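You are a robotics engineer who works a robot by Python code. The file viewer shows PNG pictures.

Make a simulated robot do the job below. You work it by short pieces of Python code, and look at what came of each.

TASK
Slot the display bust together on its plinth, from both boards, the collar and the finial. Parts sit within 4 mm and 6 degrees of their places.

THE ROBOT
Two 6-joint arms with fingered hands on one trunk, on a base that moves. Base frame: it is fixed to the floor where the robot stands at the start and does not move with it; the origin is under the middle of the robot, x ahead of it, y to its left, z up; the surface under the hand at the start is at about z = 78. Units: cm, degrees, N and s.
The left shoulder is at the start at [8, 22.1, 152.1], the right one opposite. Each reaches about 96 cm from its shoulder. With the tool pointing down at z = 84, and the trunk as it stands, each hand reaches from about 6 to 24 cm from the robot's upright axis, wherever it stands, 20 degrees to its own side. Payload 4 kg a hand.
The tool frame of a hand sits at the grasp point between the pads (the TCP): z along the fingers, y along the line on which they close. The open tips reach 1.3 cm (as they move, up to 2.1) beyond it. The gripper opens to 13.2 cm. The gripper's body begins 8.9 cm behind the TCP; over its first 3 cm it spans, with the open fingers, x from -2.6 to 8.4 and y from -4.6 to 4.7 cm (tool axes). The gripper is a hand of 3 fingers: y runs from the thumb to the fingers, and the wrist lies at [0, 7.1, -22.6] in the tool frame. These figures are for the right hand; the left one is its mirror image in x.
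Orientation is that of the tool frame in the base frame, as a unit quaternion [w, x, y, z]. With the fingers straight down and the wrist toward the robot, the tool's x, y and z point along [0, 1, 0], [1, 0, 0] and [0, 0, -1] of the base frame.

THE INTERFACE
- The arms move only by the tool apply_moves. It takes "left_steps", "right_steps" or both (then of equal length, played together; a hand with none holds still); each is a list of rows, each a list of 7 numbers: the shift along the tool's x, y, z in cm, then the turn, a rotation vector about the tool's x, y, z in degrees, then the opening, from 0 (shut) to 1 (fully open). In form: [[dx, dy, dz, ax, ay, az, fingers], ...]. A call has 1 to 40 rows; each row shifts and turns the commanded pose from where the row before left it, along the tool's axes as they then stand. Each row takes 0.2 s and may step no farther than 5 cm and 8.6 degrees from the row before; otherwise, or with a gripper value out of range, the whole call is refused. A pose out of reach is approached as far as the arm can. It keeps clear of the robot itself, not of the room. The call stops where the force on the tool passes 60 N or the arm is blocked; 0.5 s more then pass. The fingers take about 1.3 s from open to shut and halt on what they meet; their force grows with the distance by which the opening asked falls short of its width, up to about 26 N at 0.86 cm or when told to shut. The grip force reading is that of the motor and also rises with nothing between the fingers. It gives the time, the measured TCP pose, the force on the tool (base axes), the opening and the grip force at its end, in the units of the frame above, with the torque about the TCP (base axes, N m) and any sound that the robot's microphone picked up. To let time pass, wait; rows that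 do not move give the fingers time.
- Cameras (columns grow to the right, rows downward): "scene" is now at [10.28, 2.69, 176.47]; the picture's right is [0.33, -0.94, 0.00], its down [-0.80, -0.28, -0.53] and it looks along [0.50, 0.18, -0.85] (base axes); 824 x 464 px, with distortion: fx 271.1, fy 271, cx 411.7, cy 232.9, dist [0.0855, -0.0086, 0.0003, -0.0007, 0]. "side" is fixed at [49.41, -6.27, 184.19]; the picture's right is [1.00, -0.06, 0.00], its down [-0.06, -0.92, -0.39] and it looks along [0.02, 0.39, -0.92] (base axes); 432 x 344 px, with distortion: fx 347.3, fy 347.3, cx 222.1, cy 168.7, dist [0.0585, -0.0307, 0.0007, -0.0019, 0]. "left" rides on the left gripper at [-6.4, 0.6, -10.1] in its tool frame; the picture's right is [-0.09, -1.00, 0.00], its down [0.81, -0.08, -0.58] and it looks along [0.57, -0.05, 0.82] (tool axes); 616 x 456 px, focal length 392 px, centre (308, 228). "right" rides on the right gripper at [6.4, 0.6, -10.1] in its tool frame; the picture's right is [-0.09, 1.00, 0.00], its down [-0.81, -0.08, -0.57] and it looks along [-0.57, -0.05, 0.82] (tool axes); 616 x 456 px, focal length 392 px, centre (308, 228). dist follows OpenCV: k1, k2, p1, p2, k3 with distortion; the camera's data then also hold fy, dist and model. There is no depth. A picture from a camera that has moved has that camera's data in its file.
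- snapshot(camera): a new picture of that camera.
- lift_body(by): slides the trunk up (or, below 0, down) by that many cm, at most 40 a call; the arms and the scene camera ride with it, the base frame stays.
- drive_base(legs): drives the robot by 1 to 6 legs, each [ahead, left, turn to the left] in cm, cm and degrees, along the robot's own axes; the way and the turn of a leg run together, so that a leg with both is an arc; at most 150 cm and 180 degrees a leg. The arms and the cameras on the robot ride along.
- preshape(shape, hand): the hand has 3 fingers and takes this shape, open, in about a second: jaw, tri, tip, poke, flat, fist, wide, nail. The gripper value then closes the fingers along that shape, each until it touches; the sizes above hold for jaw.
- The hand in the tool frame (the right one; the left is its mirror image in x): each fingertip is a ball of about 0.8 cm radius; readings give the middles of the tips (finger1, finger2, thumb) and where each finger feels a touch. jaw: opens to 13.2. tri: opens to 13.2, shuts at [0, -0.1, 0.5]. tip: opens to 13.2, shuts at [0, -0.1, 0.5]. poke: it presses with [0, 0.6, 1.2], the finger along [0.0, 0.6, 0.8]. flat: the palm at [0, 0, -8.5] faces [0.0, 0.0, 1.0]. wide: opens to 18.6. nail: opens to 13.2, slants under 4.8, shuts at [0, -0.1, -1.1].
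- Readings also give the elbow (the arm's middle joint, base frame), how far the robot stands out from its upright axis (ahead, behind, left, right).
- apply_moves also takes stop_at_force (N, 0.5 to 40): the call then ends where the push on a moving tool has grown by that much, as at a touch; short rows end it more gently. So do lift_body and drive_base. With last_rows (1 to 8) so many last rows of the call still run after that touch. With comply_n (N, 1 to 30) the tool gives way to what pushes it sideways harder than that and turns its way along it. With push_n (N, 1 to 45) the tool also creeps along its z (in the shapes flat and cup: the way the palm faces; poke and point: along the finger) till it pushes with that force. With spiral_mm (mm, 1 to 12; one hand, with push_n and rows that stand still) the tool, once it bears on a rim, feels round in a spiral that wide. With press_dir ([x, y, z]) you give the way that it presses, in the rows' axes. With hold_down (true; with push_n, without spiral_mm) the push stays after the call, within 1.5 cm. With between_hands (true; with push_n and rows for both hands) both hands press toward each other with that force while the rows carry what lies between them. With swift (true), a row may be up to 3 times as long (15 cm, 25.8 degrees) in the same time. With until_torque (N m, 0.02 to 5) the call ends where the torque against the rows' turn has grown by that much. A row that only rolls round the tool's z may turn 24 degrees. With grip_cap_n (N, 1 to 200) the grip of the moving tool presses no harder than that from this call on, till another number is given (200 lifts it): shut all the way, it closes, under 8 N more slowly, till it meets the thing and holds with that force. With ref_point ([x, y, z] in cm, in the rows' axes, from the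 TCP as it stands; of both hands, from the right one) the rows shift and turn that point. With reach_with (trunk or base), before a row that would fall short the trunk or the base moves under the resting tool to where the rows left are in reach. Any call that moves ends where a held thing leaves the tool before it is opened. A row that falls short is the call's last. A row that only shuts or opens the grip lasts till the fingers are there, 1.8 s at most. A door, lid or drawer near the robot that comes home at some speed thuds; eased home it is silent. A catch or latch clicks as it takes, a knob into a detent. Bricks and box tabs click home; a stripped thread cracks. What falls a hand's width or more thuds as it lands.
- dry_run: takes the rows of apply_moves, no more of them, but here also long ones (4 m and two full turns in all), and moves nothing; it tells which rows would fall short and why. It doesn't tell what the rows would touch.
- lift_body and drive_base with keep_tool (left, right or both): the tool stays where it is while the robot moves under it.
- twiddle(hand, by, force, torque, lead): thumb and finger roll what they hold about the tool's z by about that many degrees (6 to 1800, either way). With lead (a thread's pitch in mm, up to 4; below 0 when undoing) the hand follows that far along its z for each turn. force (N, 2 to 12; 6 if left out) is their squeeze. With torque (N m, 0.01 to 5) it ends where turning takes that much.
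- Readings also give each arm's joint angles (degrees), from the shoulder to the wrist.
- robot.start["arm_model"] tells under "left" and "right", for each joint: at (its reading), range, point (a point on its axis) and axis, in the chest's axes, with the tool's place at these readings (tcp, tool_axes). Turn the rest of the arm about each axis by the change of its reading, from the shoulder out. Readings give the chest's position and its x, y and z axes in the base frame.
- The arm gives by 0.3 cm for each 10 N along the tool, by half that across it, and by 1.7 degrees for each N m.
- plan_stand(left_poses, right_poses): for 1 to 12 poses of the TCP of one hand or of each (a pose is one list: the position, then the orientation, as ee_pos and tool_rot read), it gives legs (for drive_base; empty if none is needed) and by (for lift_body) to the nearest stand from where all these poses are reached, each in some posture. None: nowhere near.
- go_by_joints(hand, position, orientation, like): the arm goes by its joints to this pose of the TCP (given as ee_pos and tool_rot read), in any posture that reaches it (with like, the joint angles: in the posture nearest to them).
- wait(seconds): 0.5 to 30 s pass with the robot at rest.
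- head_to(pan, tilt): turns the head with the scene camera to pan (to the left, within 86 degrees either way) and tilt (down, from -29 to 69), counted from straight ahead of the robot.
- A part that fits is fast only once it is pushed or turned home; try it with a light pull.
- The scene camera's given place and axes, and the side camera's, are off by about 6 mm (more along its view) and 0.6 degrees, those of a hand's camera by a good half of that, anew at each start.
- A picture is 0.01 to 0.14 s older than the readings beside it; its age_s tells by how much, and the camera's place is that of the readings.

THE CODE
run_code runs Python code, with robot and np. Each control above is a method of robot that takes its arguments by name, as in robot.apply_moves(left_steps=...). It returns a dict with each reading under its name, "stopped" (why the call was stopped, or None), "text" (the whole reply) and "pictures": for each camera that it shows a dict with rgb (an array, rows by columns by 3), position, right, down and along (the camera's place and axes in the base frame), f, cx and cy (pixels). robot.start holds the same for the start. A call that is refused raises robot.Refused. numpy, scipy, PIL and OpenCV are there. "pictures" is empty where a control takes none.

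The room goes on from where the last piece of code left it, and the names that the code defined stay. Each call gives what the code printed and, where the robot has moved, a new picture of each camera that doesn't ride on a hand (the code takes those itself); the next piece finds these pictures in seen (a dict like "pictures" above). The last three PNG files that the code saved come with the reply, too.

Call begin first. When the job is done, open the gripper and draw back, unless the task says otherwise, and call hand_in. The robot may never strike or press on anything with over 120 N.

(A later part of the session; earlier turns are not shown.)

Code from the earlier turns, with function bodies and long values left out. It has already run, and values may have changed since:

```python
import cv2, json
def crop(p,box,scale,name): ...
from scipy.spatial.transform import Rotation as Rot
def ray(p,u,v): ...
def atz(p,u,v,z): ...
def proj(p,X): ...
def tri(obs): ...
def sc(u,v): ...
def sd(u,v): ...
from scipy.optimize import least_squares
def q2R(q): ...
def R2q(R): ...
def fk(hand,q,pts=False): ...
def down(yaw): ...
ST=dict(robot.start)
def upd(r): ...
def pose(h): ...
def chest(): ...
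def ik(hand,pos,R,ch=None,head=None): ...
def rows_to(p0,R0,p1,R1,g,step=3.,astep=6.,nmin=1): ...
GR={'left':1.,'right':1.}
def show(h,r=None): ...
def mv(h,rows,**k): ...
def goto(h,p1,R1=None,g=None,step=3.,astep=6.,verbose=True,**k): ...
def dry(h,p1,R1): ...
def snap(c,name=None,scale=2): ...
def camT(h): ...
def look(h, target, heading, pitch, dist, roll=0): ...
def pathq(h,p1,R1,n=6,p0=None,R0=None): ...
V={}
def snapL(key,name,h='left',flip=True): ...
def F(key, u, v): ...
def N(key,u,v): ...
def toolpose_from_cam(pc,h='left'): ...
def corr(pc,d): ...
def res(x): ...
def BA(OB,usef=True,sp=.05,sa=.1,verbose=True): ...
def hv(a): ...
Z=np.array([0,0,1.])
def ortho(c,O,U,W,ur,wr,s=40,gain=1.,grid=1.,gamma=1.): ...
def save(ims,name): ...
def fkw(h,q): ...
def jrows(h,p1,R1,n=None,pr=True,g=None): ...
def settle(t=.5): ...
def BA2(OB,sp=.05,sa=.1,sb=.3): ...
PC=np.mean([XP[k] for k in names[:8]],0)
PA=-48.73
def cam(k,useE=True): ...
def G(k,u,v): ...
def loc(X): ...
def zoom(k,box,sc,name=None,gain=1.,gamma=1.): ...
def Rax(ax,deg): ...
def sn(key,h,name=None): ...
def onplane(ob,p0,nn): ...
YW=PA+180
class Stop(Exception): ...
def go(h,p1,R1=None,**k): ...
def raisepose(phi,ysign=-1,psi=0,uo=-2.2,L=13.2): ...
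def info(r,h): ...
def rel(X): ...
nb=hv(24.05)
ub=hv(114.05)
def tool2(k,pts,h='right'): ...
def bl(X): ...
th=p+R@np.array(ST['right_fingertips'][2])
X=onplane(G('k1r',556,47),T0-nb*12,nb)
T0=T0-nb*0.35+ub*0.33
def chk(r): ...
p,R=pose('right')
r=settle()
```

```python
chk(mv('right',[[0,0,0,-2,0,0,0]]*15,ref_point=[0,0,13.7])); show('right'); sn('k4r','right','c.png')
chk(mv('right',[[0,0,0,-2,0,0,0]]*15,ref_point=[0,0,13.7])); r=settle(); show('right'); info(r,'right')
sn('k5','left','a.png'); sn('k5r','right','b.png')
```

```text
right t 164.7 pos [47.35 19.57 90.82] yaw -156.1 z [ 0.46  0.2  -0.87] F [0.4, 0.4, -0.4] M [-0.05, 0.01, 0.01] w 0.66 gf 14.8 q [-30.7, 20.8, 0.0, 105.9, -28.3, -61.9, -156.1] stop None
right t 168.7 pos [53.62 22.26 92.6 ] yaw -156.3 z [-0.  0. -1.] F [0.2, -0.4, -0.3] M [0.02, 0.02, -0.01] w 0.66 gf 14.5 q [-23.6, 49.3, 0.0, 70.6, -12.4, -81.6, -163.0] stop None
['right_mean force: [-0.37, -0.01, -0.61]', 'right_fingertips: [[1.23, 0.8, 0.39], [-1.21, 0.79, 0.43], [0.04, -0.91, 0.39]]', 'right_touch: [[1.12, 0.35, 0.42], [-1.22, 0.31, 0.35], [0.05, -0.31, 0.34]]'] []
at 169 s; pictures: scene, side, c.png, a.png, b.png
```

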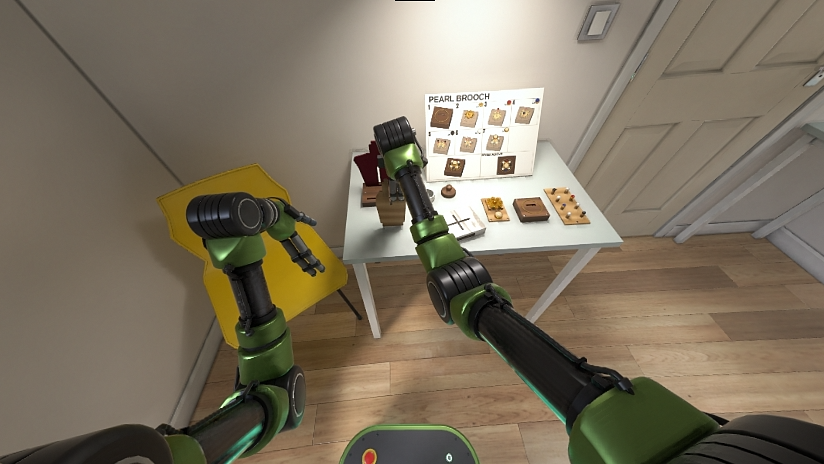

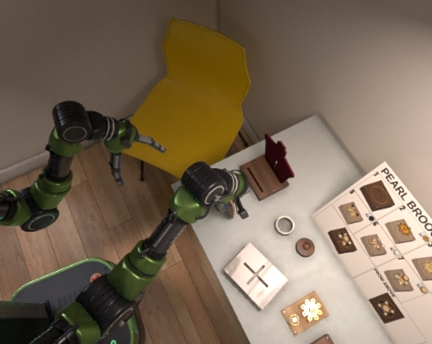

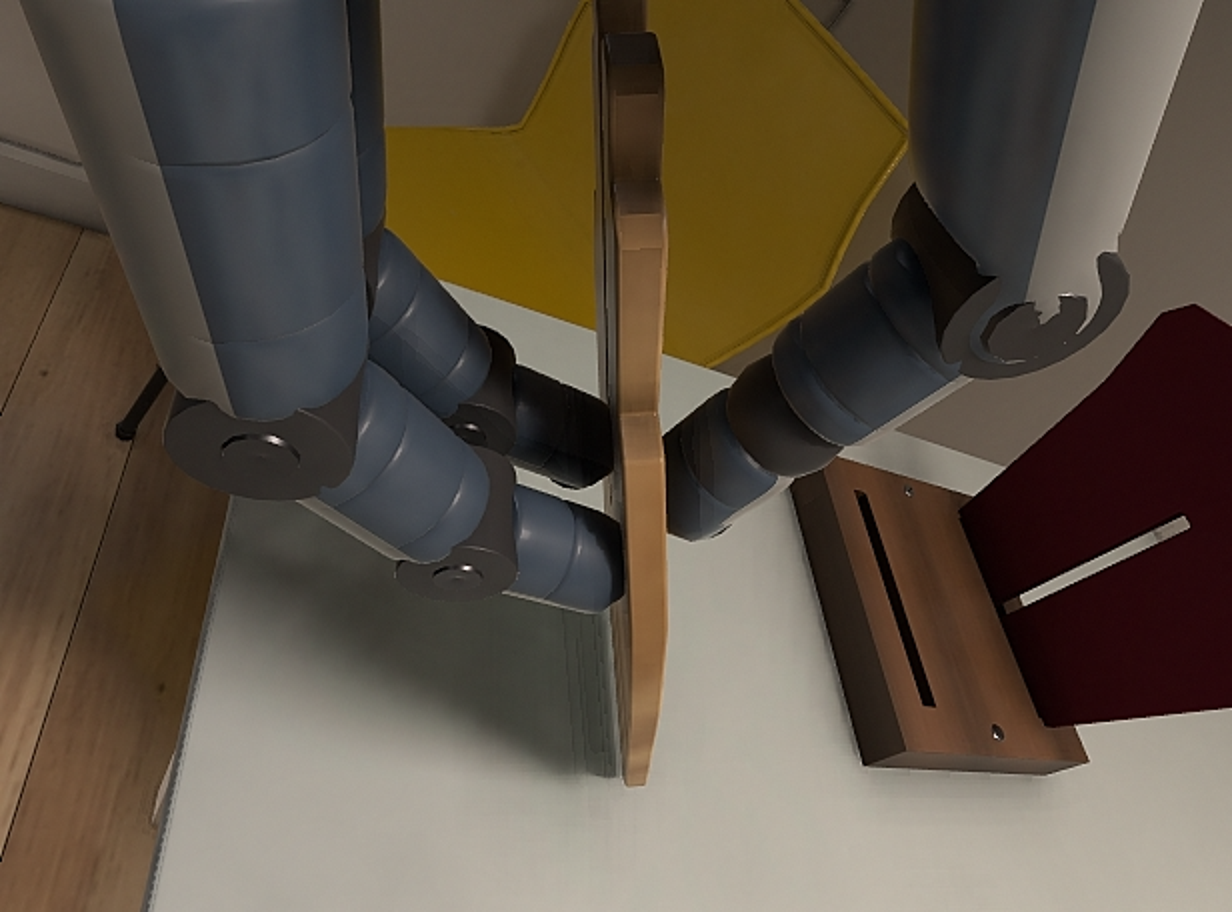

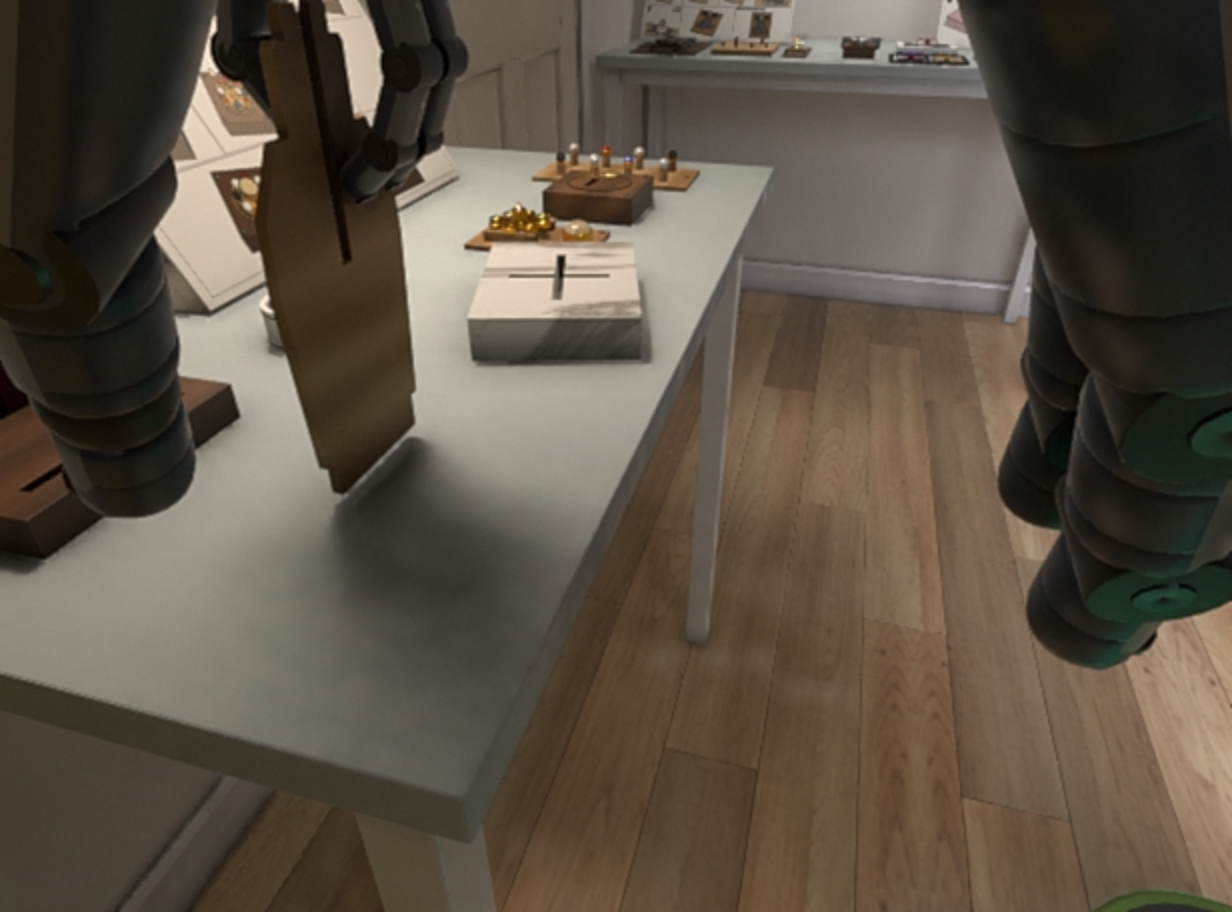

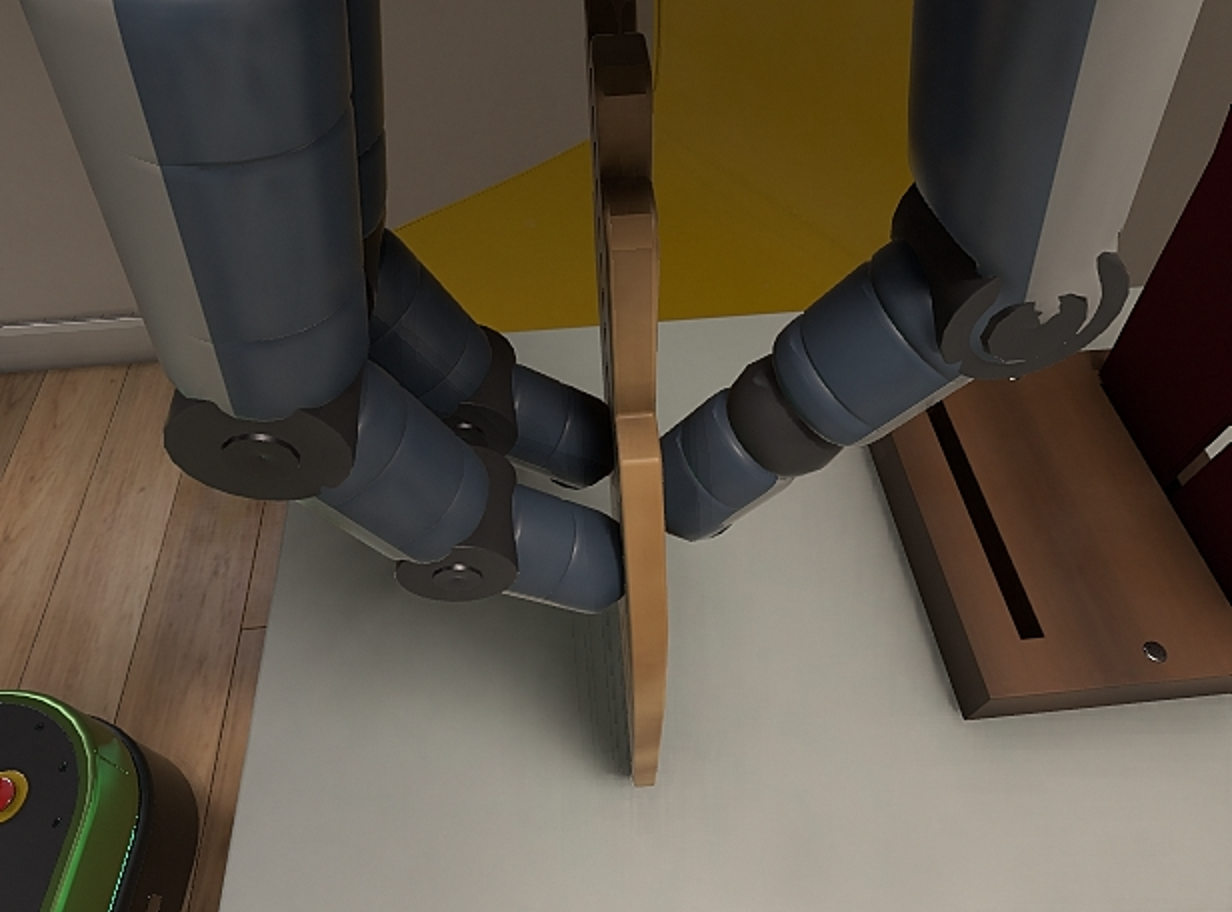

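```python
ch,hd=chest(); VS=hv(PA+90); UL=hv(PA)
for dz,dx in [(0,0),(8,0),(15,0),(15,8),(22,15)]:
    c_=ch+Z*dz+hv(hd)*dx
    print(dz,dx)
    for z in (93,98):
        q=ik('right',PC*[1,1,0]-VS*2.1+Z*z,down(YW),c_,hd); print('  R',z,None if q is None else q.round(0))
    p,R=pose('right'); q=ik('right',p,R,c_,hd); print('  now',None if q is None else q.round(0))
    pl,Rl=look('left',PC+Z*4,-49,25,28,180); q=ik('left',pl,Rl,c_,hd); print('  L',pl,None if q is None else q.round(0))
```

```text
0 0
  R 93 [ -12.   47.    0.   75.  -42. -108. -119.]
  R 98 [ -12.   51.    0.   76.  -43. -112. -123.]
  now [ -24.   50.    0.   69.  -13.  -81. -163.]
  L [50.26 14.8  91.4 ] [ -18.   29.    0.  100.   -5.  -78. -136.]
8 0
  R 93 [ -12.   42.    0.   70.  -40. -101. -112.]
  R 98 [ -12.   45.    0.   74.  -41. -106. -116.]
  now [ -24.   45.    0.   64.  -13.  -71. -160.]
  L [50.26 14.8  91.4 ] [ -18.   23.    0.   94.   -5.  -67. -135.]
15 0
  R 93 [ -12.   39.    0.   63.  -39.  -93. -106.]
  R 98 [ -12.   41.    0.   69.  -40.  -99. -110.]
  now [ -24.   43.    0.   56.  -14.  -61. -158.]
  L [50.26 14.8  91.4 ] [ -18.   20.    0.   86.   -5.  -56. -134.]
15 8
  R 93 [ -13.   26.    0.   86.  -40. -101. -111.]
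  R 98 [ -13.   29.    0.   90.  -42. -107. -115.]
  now [ -27.   30.    0.   79.  -15.  -72. -157.]
  L [50.26 14.8  91.4 ] [ -22.    9.    0.  102.   -8.  -61. -130.]
22 15
  R 93 [ -15.   13.    0.   93.  -40.  -98. -105.]
  R 98 [ -15.   15.    0.   99.  -41. -104. -111.]
  now [ -31.   18.    0.   85.  -18.  -68. -152.]
  L [50.26 14.8  91.4 ] [ -26.   -2.    0.  103.  -13.  -52. -124.]
at 169 s; pictures: none, as the robot has not moved
```

```python
chk(upd(robot.lift_body(by=4))); show('right')
PCn=PC+np.array([-.3,-.2,0])
tgt=PCn*[1,1,0]-VS*2.1+Z*96.6
go('right',tgt,down(YW),step=.6,astep=2); r=settle(); show('right'); info(r,'right')
pl,Rl=look('left',PC+Z*5,-49,22,29,180); print(pl); pathq('left',pl,Rl,3)
sn('m0r','right','b.png')
```

```text
right t 169.8 pos [53.65 22.25 96.68] yaw -156.3 z [-0.  0. -1.] F [-0.2, 0.6, -1.1] M [-0.01, -0.01, -0.01] w 0.67 gf 14.9 q [-23.6, 49.2, 0.0, 70.7, -12.4, -81.7, -163.0] stop None
right t 177.7 pos [58.22  2.32 96.7 ] yaw 131.3 z [-0.  0. -1.] F [0.1, 0.3, 0.3] M [-0.01, 0.03, 0.01] w 0.67 gf 15.1 q [-11.2, 46.0, 0.0, 77.2, -41.7, -108.8, -119.7] stop None
right t 178.2 pos [58.23  2.32 96.71] yaw 131.3 z [-0.  0. -1.] F [-0.3, 0.4, 0.4] M [-0.03, 0.03, 0.02] w 0.67 gf 14.7 q [-11.2, 46.0, 0.0, 77.2, -41.8, -108.8, -119.7] stop None
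['right_mean force: [-0.08, 0.04, -0.54]', 'right_fingertips: [[1.23, 0.8, 0.39], [-1.18, 0.8, 0.44], [0.04, -0.91, 0.39]]', 'right_touch: [[1.16, 0.26, 0.45], [-1.07, 0.3, 0.38], [0.09, -0.3, 0.3]]'] []
[49.45 15.74 92.  ]
0.00 [  12.   16.    0.  130.   14. -100. -160.]
0.33 [   1.   16.    0.  123.    8.  -91. -152.]
0.67 [  -9.   19.    0.  113.    3.  -82. -144.]
1.00 [ -16.   24.    0.  100.   -1.  -72. -135.]
at 178 s; pictures: scene, side, b.png
```

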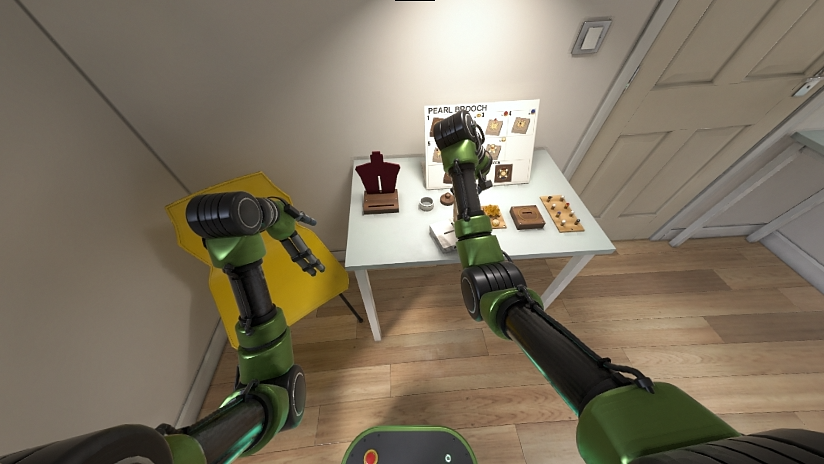

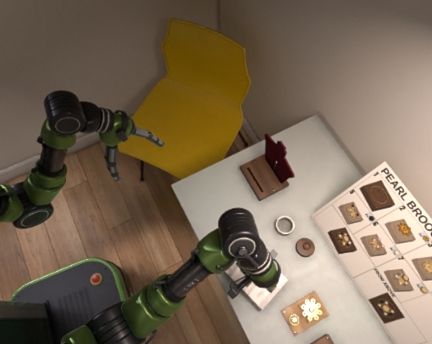

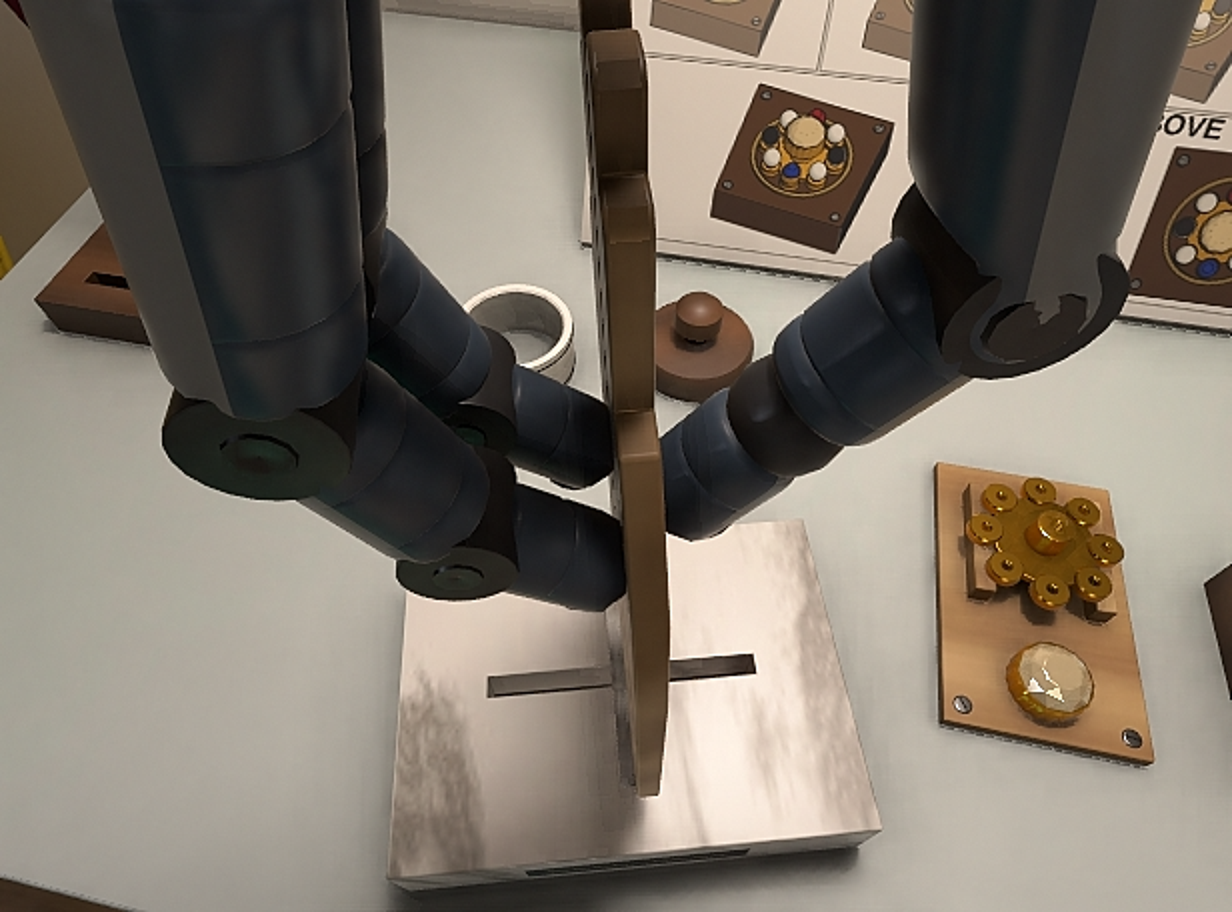

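```python
go('left',pl,Rl,step=2); settle(); sn('m1','left','a.png'); sn('m1r','right')
save([zoom('m1',(420,380,820,680),3,gain=1.2,gamma=.8)],'b.png')
```

```text
left t 181.7 pos [49.66 15.62 92.08] yaw -143.6 z [ 0.35 -0.41 -0.84] F [-0.6, 0.8, 0.3] M [0.02, 0.01, 0.01] w 13.16 gf 0.1 q [-16.8, 24.3, 0.0, 100.7, -1.9, -72.7, -135.4] stop None
at 182 s; pictures: scene, side, a.png, b.png
```

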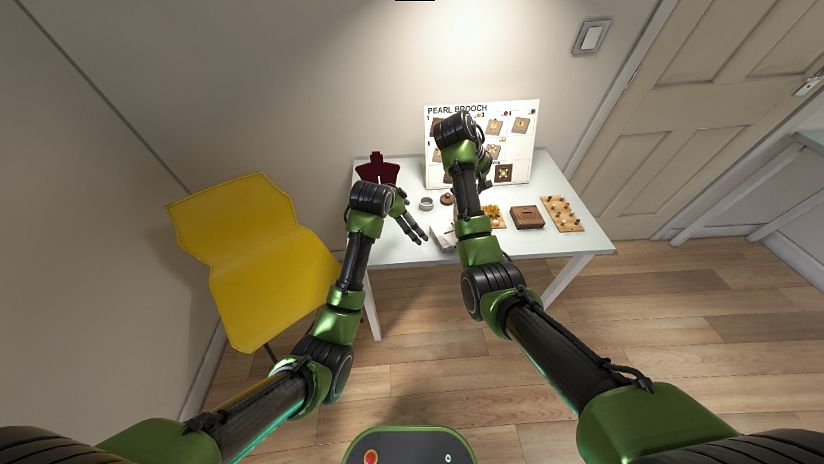

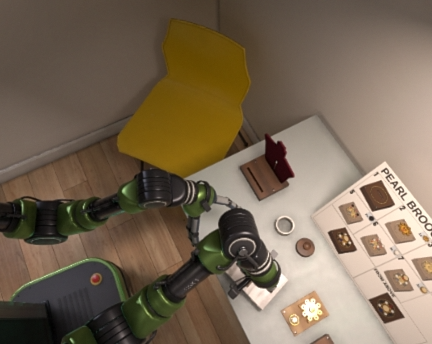

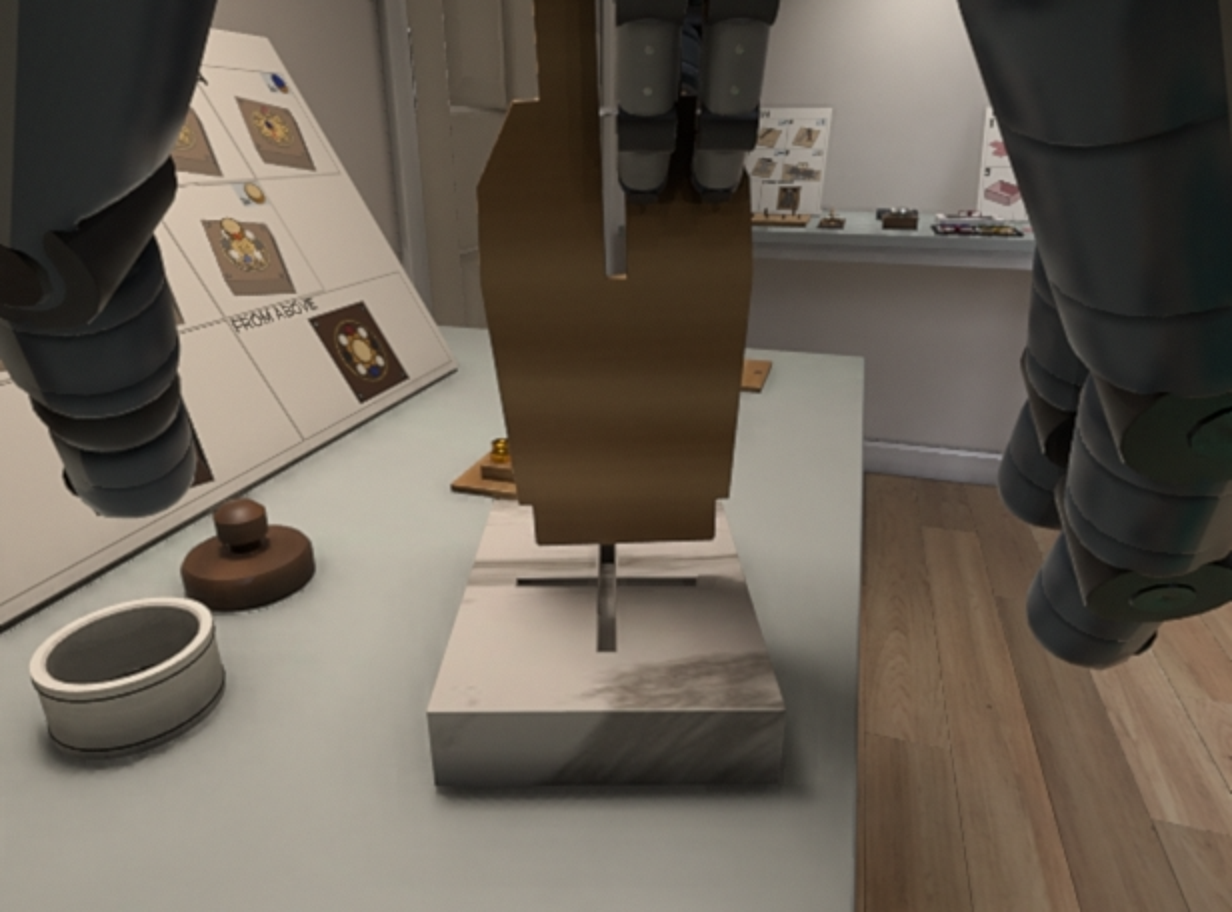

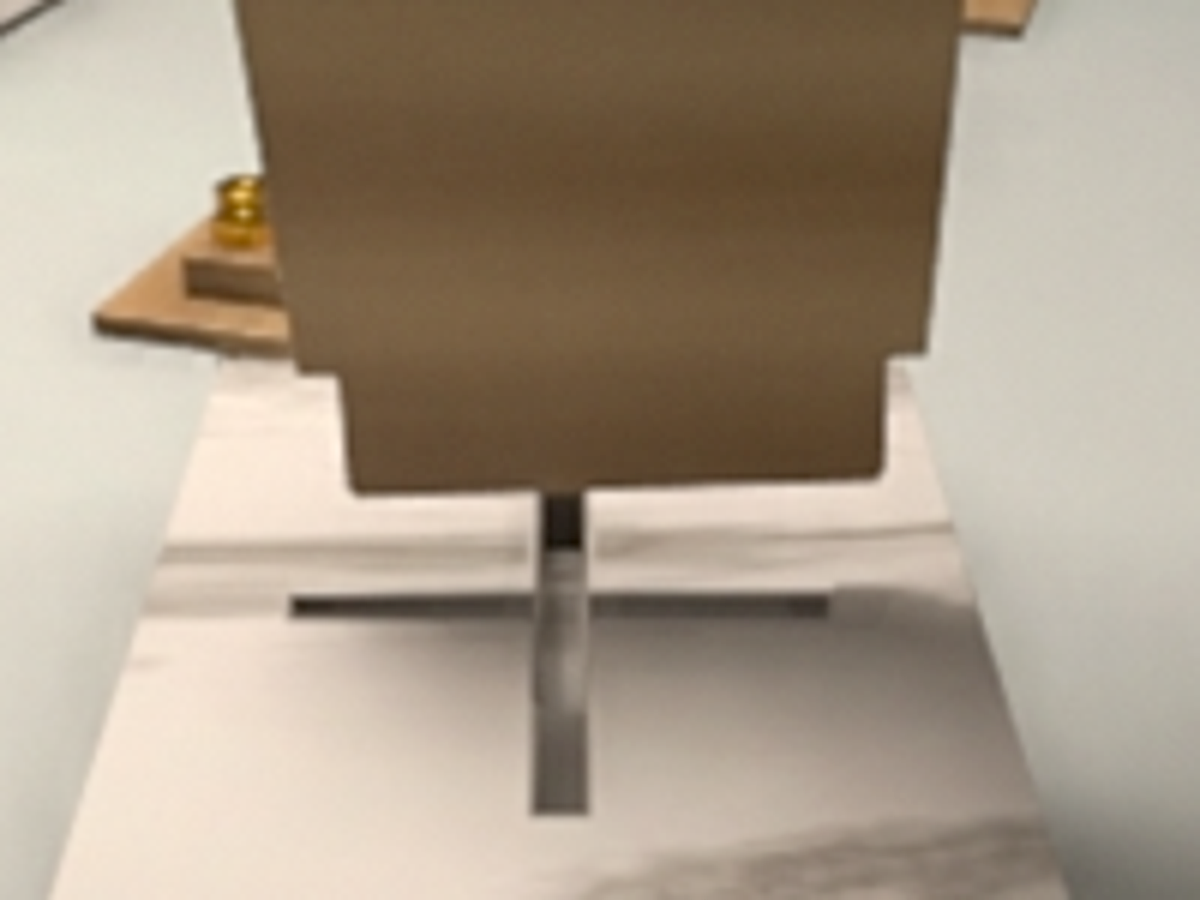

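```python
from scipy.ndimage import gaussian_filter, map_coordinates
SL,SS,SW=4.54,3.555,0.325
def plinth_segs():
    c=[(SL,SW),(SL,-SW),(SW,-SW),(SW,-SS),(-SW,-SS),(-SW,-SW),(-SL,-SW),(-SL,SW),(-SW,SW),(-SW,SS),(SW,SS),(SW,SW)]
    o=[(7.44,5.43),(7.44,-5.43),(-7.44,-5.43),(-7.44,5.43)]
    return [(np.r_[l[i],0],np.r_[l[(i+1)%len(l)],0]) for l in(c,o) for i in range(len(l))]
def samples(segs,ds=.25,m=.12):
    X=[];D_=[]
    for a,b in segs:
        L=np.linalg.norm(b-a)
        if L<2*m+.05: continue
        for t in np.linspace(m,L-m,max(2,int(L/ds))): X.append(a+(b-a)*t/L);D_.append((b-a)/L)
    return np.array(X),np.array(D_)
GI={}
def gimg(k):
    if k not in GI: GI[k]=gaussian_filter(np.sqrt(V[k]['rgb'].astype(float)*255),(.6,.6,0))
    return GI[k]
def search(k,uv,nn,rad,thr=6):
    im=gimg(k); ts=np.arange(-rad-1,rad+1.01,.25)
    P_=uv[:,None,:]+ts[None,:,None]*nn[:,None,:]
    pr=np.stack([map_coordinates(im[...,c],[P_[...,1],P_[...,0]],order=1,mode='nearest') for c in range(3)],-1)
    g=np.linalg.norm(pr[:,4:]-pr[:,:-4],axis=-1); tt=ts[2:-2]
    gw=g*np.exp(-.5*(tt/(rad*1.0))**2)
    i=np.clip(gw.argmax(1),1,len(tt)-2); r=np.arange(len(uv))
    # centroid refinement
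    off=np.zeros(len(uv))
    for j in r:
        lo,hi=max(0,i[j]-4),min(len(tt),i[j]+5); w=np.clip(g[j,lo:hi]-.6*g[j,i[j]],0,None); off[j]=(w*tt[lo:hi]).sum()/(w.sum()+1e-9)
    ok=(g[r,i]>thr)&(np.abs(off)<rad)&(uv[:,0]>2)&(uv[:,0]<613)&(uv[:,1]>2)&(uv[:,1]<453)
    return uv+off[:,None]*nn,ok
def inpoly(uv,polys,marg=2.5):
    m=np.zeros(len(uv),bool)
    for pl_ in polys:
        c=np.array(pl_,np.float32).reshape(-1,1,2); m|=np.array([cv2.pointPolygonTest(c,(float(a),float(b)),True)>-marg for a,b in uv])
    return m
def Fp(pts): return [((1232-u)/2-.5,(912-v)/2-.5) for u,v in pts]
def normals(c,X,D_):
    uv=proj(c,X); d=proj(c,X+D_*.05)-uv; d/=np.linalg.norm(d,axis=1)[:,None]+1e-12
    return uv,np.stack([-d[:,1],d[:,0]],1)
RP=np.stack([UL,VS,Z],1)
def camP(k,PC_):
    c=dict(cam(k,False)); c['position']=RP.T@(c['position']-PC_)
    for a in('right','down','along'): c[a]=RP.T@c[a]
    return c
def shiftcam(c,x):
    Rr=Rot.from_rotvec(np.radians(x[3:6])).as_matrix(); o=dict(c); o['position']=Rr@c['position']+x[:3]
    for a in('right','down','along'): o[a]=Rr@c[a]
    return o
def fit_plinth(k,PC_,occ=(),rads=(6,4,2.5,1.5)):
    c0=camP(k,PC_); X,D_=samples(plinth_segs()); x=np.zeros(6)
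    for rad in rads:
        c=shiftcam(c0,x); uv,nn=normals(c,X,D_); tg,ok=search(k,uv,nn,rad); ok&=~inpoly(uv,occ)
        f=lambda x: np.r_[((proj(shiftcam(c0,x),X[ok])-tg[ok])*nn[ok]).sum(1)/.5,x[:3]/np.array([.3,.3,.05]),x[3:]/np.array([.06,.06,.1])]
        s=least_squares(f,x,loss='cauchy' if rad<5 else 'soft_l1'); x=s.x
    print(k,'plinth shift',x,'n',ok.sum(),'med',np.median(np.abs(f(x)[:-6])*.5).round(2))
    return shiftcam(c0,x),x
def overlay(k,c,segs_list,box,sc,gain=1.2,gamma=.8):
    a=np.ascontiguousarray(zoom(k,box,sc,gain=gain,gamma=gamma))
    for segs,col in segs_list:
        for p_,q_ in segs:
            uv=proj(c,np.array([p_,q_])); uv=(np.array([1232,912])-(uv+.5)*2-box[:2])*sc-.5
            cv2.line(a,tuple((uv[0]*16).astype(int).tolist()),tuple((uv[1]*16).astype(int).tolist()),col,1,cv2.LINE_AA,4)
    return a
occL=[Fp([(470,0),(760,0),(735,550),(510,550)])]
occR=[Fp([(380,560),(600,400),(780,480),(690,545),(675,600),(670,800),(600,800),(600,620),(400,605)])]
cL,xL=fit_plinth('m1',PCn,occL); cR,xR=fit_plinth('m1r',PCn,occR)
save([overlay('m1',cL,[(plinth_segs(),(255,0,0))],(400,440,820,760),1.8),overlay('m1r',cR,[(plinth_segs(),(255,0,0))],(400,560,900,880),1.8)],'a.png')
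```

```text
m1 plinth shift [ 0.05  0.03 -0.09  0.02 -0.09  0.03] n 224 med 0.09
m1r plinth shift [-0.09 -0.06 -0.   -0.02  0.   -0.02] n 133 med 0.25
at 182 s; pictures: a.png
```

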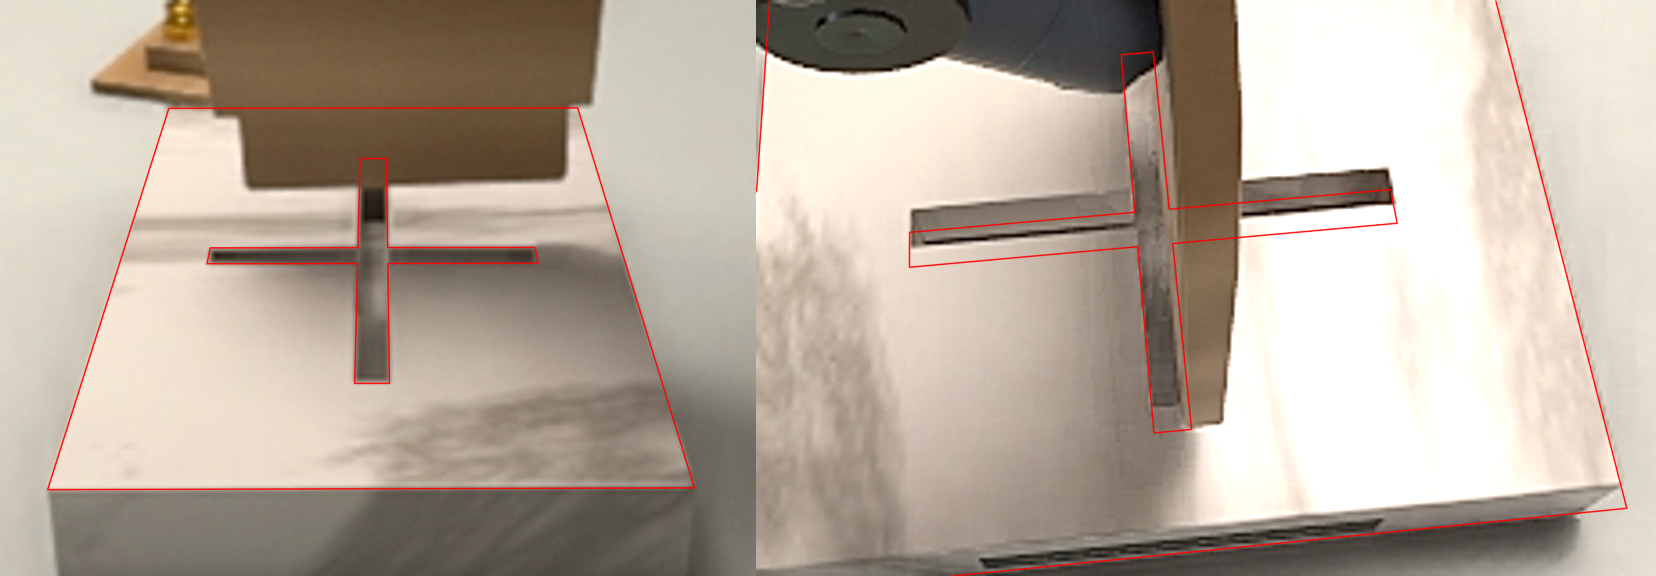

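```python
def edgescore(k,c,X,D_,occ):
    im=gimg(k); uv,nn=normals(c,X,D_); 
    a=np.stack([map_coordinates(im[...,ch],[(uv+nn)[:,1],(uv+nn)[:,0]],order=1,mode='nearest')-map_coordinates(im[...,ch],[(uv-nn)[:,1],(uv-nn)[:,0]],order=1,mode='nearest') for ch in range(3)],-1)
    return np.minimum(np.linalg.norm(a,axis=1),50)
def fit_plinth(k,PC_,occ=(),rads=(3,2,1.5),coarse=.9,pr=True,sz=.15,sa=.12):
    c0=camP(k,PC_); X,D_=samples(plinth_segs()); x=np.zeros(6)
    vis=~inpoly(proj(c0,X),occ); best=-1
    for du in np.arange(-coarse,coarse+.01,.1):
        for dv in np.arange(-coarse,coarse+.01,.1):
            s=edgescore(k,shiftcam(c0,np.array([du,dv,0,0,0,0])),X[vis],D_[vis],occ).sum()
            if s>best: best=s; x=np.array([du,dv,0,0,0,0])
    for rad in rads:
        c=shiftcam(c0,x); uv,nn=normals(c,X,D_); tg,ok=search(k,uv,nn,rad); ok&=~inpoly(uv,occ)
        f=lambda x: np.r_[((proj(shiftcam(c0,x),X[ok])-tg[ok])*nn[ok]).sum(1)/.8,x[:3]/np.array([.5,.5,sz]),x[3:]/np.array([sa,sa,.2])]
        s=least_squares(f,x,loss='cauchy'); x=s.x
    if pr: print(k,'plinth shift',x,'n',ok.sum(),'med',np.median(np.abs(f(x)[:-6])*.8).round(2))
    return shiftcam(c0,x),x
half=[(0,0),(3.33,0),(3.45,.12),(3.45,1.78),(3.93,1.78),(4.5,10.0),(4.37,13.05),(3.0,15.5),(2.2,15.5),(2.2,18.4),(2.0,18.6),(1.4,18.6),(1.4,19.55),(1.2,19.75),(.54,19.75),(.34,19.55),(.34,10.0),(0,10.0)]
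WOOD=half+[(-a,s) for a,s in half[::-1]][1:-1]
TH=.56
def board_T(x,kind):
    # x: du,dv,dw of foot centre; rotations about u,v,w (deg). local axes: a (in plane), t (thickness), s (up)
    B=np.array([[0,1,0],[-1,0,0],[0,0,1.]]).T if kind=='wood' else np.eye(3)
    return Rot.from_rotvec(np.radians(x[3:6])).as_matrix()@B,np.array(x[:3])
def board_local(out,camloc,mode):
    # segments to fit: silhouette edges (mode 'face') or both rims of the camera-facing sides (mode 'edge')
    segs=[]
    for i in range(len(out)):
        p_,q_=np.array(out[i]),np.array(out[(i+1)%len(out)]); d=q_-p_; nrm=np.array([d[1],-d[0]])/np.linalg.norm(d)
        facing=(camloc[[0,2]]-p_)@nrm>0; near=np.sign(camloc[1])*TH/2
        ts=[-near if facing else near] if mode=='face' else ([TH/2,-TH/2] if facing else [])
        for t in ts: segs.append((np.array([p_[0],t,p_[1]]),np.array([q_[0],t,q_[1]])))
    return segs
def board_segs(x,kind,out=None):
    out=out or (WOOD if kind=='wood' else RED); R,t=board_T(x,kind)
    return [(R@[a[0],s,a[1]]+t,R@[b[0],s,b[1]]+t) for s in(TH/2,-TH/2) for a,b in zip(out,out[1:]+out[:1])]
def fit_board(views,x0,kind,rads=(6,4,2.5,1.5),prior=(1,1,1,3,3,3)):
    out=WOOD if kind=='wood' else RED; x=np.array(x0,float)
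    for rad in rads:
        R,t=board_T(x,kind); data=[]
        for k,c,mode,occ,flt in views:
            X,D_=samples(board_local(out,R.T@(c['position']-t),mode))
            m=flt(X) if flt else np.ones(len(X),bool); X,D_=X[m],D_[m]
            uv,nn=normals(c,X@R.T+t,D_@R.T); tg,ok=search(k,uv,nn,rad); ok&=~inpoly(uv,occ)
            data.append((c,X[ok],tg[ok],nn[ok]))
        def f(x):
            R,t=board_T(x,kind)
            return np.concatenate([((proj(c,X@R.T+t)-tg)*nn).sum(1)/.6 for c,X,tg,nn in data]+[(x-x0)/np.array(prior)])
        x=least_squares(f,x,loss='cauchy' if rad<5 else 'soft_l1').x
    R,t=board_T(x,kind)
    print(kind,'pose',x,'n/med',[(len(X),np.median(np.abs(((proj(c,X@R.T+t)-tg)*nn).sum(1))).round(2)) for c,X,tg,nn in data])
    return x
cL,xL=fit_plinth('m1',PCn,occL); cR,xR=fit_plinth('m1r',PCn,occR)
occLf=[Fp([(612,0),(790,0),(760,205),(612,205)])]
xb=fit_board([('m1',cL,'face',occLf,None),('m1r',cR,'edge',[],lambda X:X[:,0]<-1.3)],[.45,-.7,1.7,1.5,-1,0],'wood')
def showfit(kL,cL,kR,cR,xb,kind,bL=(400,0,820,760),bR=(480,0,860,880),name='a.png'):
    a=overlay(kL,cL,[(plinth_segs(),(255,0,0)),(board_segs(xb,kind),(0,255,0))],bL,1.5);b=overlay(kR,cR,[(plinth_segs(),(255,0,0)),(board_segs(xb,kind),(0,255,0))],bR,1.5)
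    H=max(len(a),len(b)); save([np.pad(i,((0,H-len(i)),(0,0),(0,0))) for i in(a,b)],name)
showfit('m1',cL,'m1r',cR,xb,'wood')
```

```text
m1 plinth shift [ 0.04  0.03 -0.09  0.03 -0.08  0.04] n 224 med 0.09
m1r plinth shift [-0.1  -0.44 -0.04 -0.68 -0.01  0.03] n 193 med 0.26
wood pose [-0.26 -0.48  2.    2.21 -0.03  7.8 ] n/med [(74, np.float64(0.47)), (35, np.float64(0.6))]
at 182 s; pictures: a.png
```

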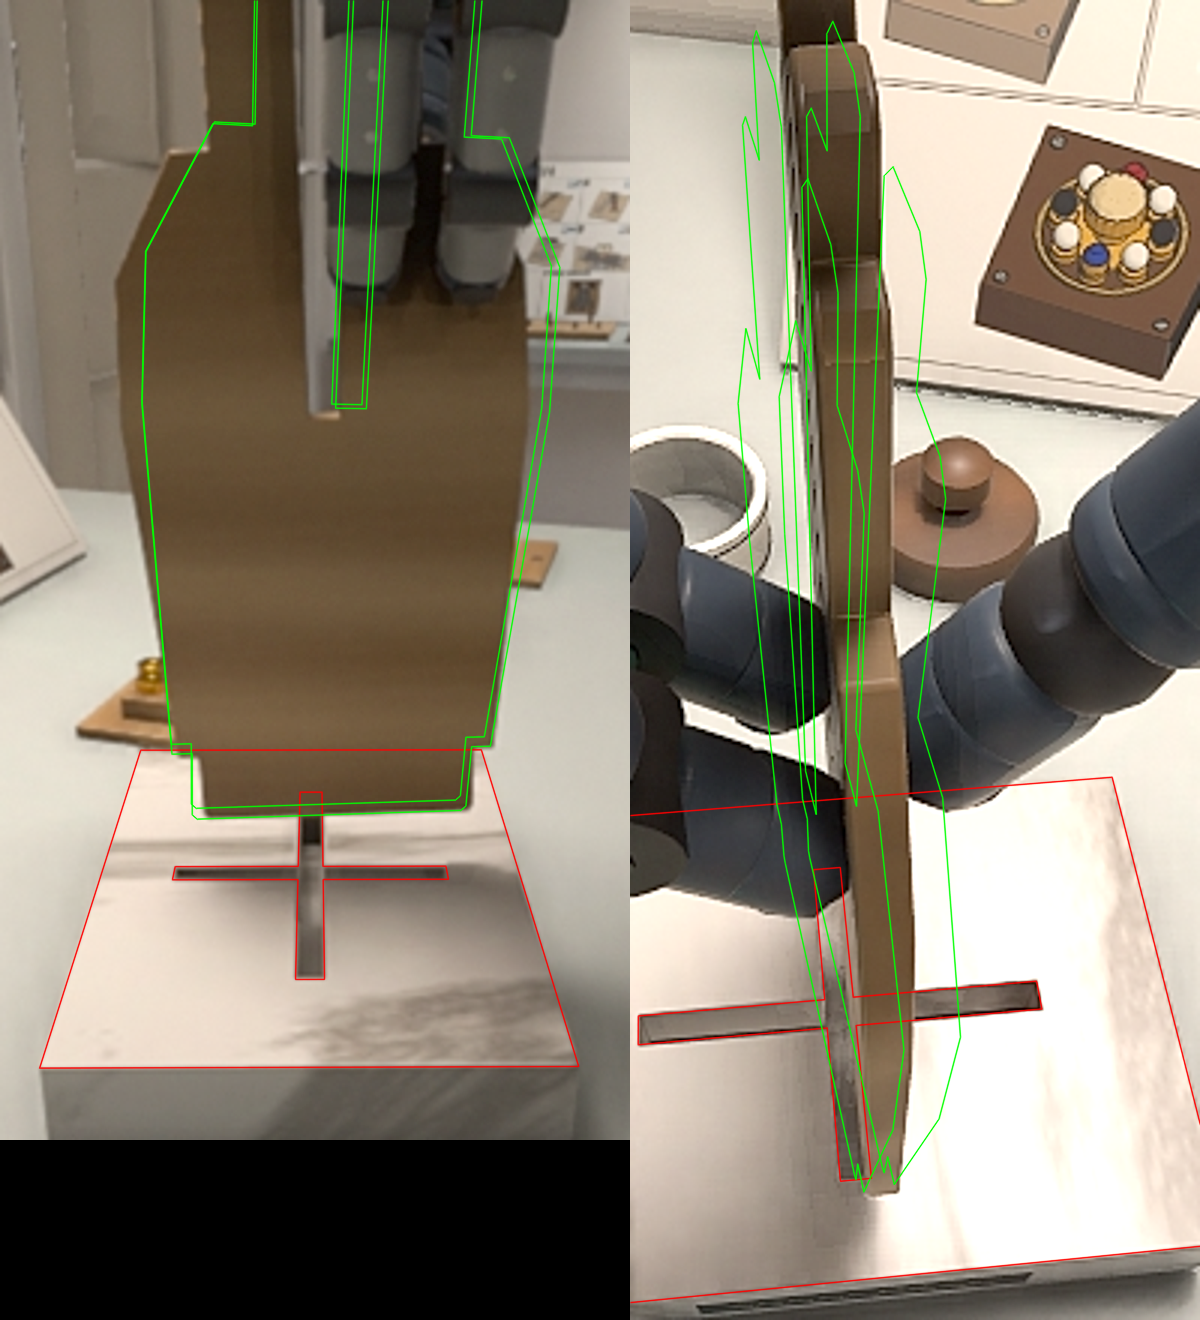

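```python
cR,xR=fit_plinth('m1r',PCn,occR,sa=.04)
xb=fit_board([('m1',cL,'face',occLf,None)],[.55,-.7,1.7,-1.5,-1,0],'wood',prior=(.1,1,1,3,.2,.2))
xb=fit_board([('m1',cL,'face',occLf,None),('m1r',cR,'edge',[],lambda X:X[:,0]<-1.3)],xb,'wood')
showfit('m1',cL,'m1r',cR,xb,'wood')
```

```text
m1r plinth shift [-0.1  -0.44 -0.05 -0.01  0.    0.04] n 192 med 0.28
wood pose [ 0.44 -0.7   1.64 -2.07 -1.88  0.03] n/med [(195, np.float64(0.18))]
wood pose [ 0.41 -0.7   1.65 -2.07 -1.6  -0.08] n/med [(195, np.float64(0.2)), (140, np.float64(0.34))]
at 182 s; pictures: a.png
```

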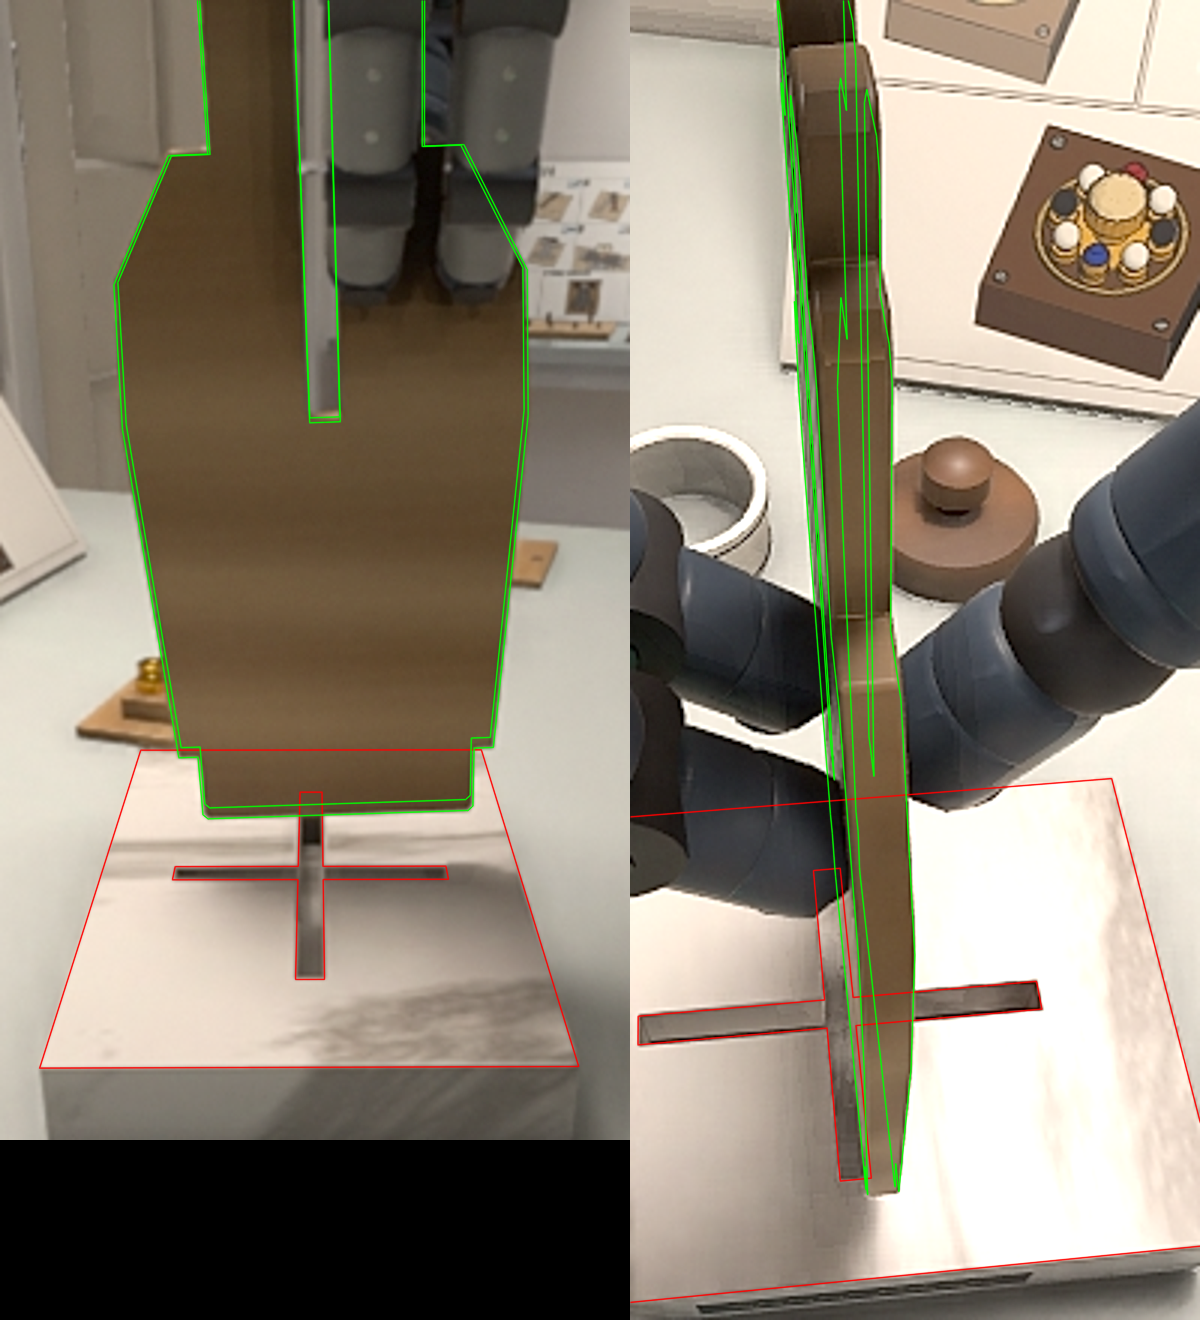

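```python
def servo(h,xb,xs,td,rd=(0,0,0),step=.3,astep=1,frac=1,**k):
    PCh=PCn-RP@np.r_[xs[:2],0]
    p,R=pose(h); Rb=Rot.from_rotvec(np.radians(xb[3:6])).as_matrix(); Rd=Rot.from_rotvec(np.radians(rd)).as_matrix()
    M=Rd@Rb.T; p1=RP@(M@(RP.T@(p-PCh)-xb[:3])+td)+PCh; R1=RP@M@RP.T@R
    r=chk(mv(h,rows_to(p,R,p1,R1,GR[h],step,astep),**k)); settle(); show(h); print('  miss',RP.T@(pose(h)[0]-p1)); return r
cnt=[0]
def measure_wood(x0,occLx=None,name='a.png'):
    global cL,cR,xL,xR,xb
    cnt[0]+=1; kL,kR='w%dL'%cnt[0],'w%dR'%cnt[0]; sn(kL,'left'); sn(kR,'right')
    def sil(c):
        R,t=board_T(np.array(x0,float),'wood'); X=np.array([a for a,b in board_segs(np.array(x0,float),'wood')]); X[:,2]=np.maximum(X[:,2],0)
        return cv2.convexHull(proj(c,X).astype(np.float32)).reshape(-1,2).tolist()
    cL,xL=fit_plinth(kL,PCn,[sil(shiftcam(camP(kL,PCn),xL))],sa=.06,coarse=.4)
    cR,xR=fit_plinth(kR,PCn,[sil(shiftcam(camP(kR,PCn),xR)),Fp([(150,400),(600,400),(780,480),(690,545),(600,615),(400,605),(170,490)])],sa=.04,coarse=.7)
    p,R=pose('right'); fing=proj(cam(kL),p+np.array([[x,y,z] for x in(-2.3,2.3) for y,z in((1,1.4),(5,-3),(5,-9),(0,-9))])@R.T)
    occ=[cv2.convexHull(fing.astype(np.float32)).reshape(-1,2).tolist()]
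    lo=max(0,-x0[2]+.15)
    xb=fit_board([(kL,cL,'face',occ,lambda X:X[:,2]>=lo),(kR,cR,'edge',[],lambda X:(X[:,0]<-1.3)&(X[:,2]>=lo))],np.array(x0,float),'wood',rads=(4,3,2,1.5))
    showfit(kL,cL,kR,cR,xb,'wood',name=name); return xb
servo('right',xb,xR,np.array([0,0,.5]))
measure_wood([0,0,.5,0,0,0])
```

```text
right t 184.5 pos [58.05  2.26 95.58] yaw 131.4 z [ 0.    0.05 -1.  ] F [-0.5, 0.2, 0.2] M [0.01, 0.02, -0.02] w 0.7 gf 14.9 q [-10.6, 44.4, 0.0, 78.6, -39.3, -107.7, -118.0] stop None
  miss [-0.15 -0.22  0.13]
w1L plinth shift [ 0.03  0.04 -0.09  0.01 -0.01  0.06] n 195 med 0.1
w1R plinth shift [-0.16 -0.32 -0.04 -0.02  0.   -0.09] n 210 med 0.41
wood pose [-0.01  0.35  0.7   1.92 -0.02 -1.4 ] n/med [(174, np.float64(0.16)), (129, np.float64(0.3))]
at 185 s; pictures: scene, side, a.png
```

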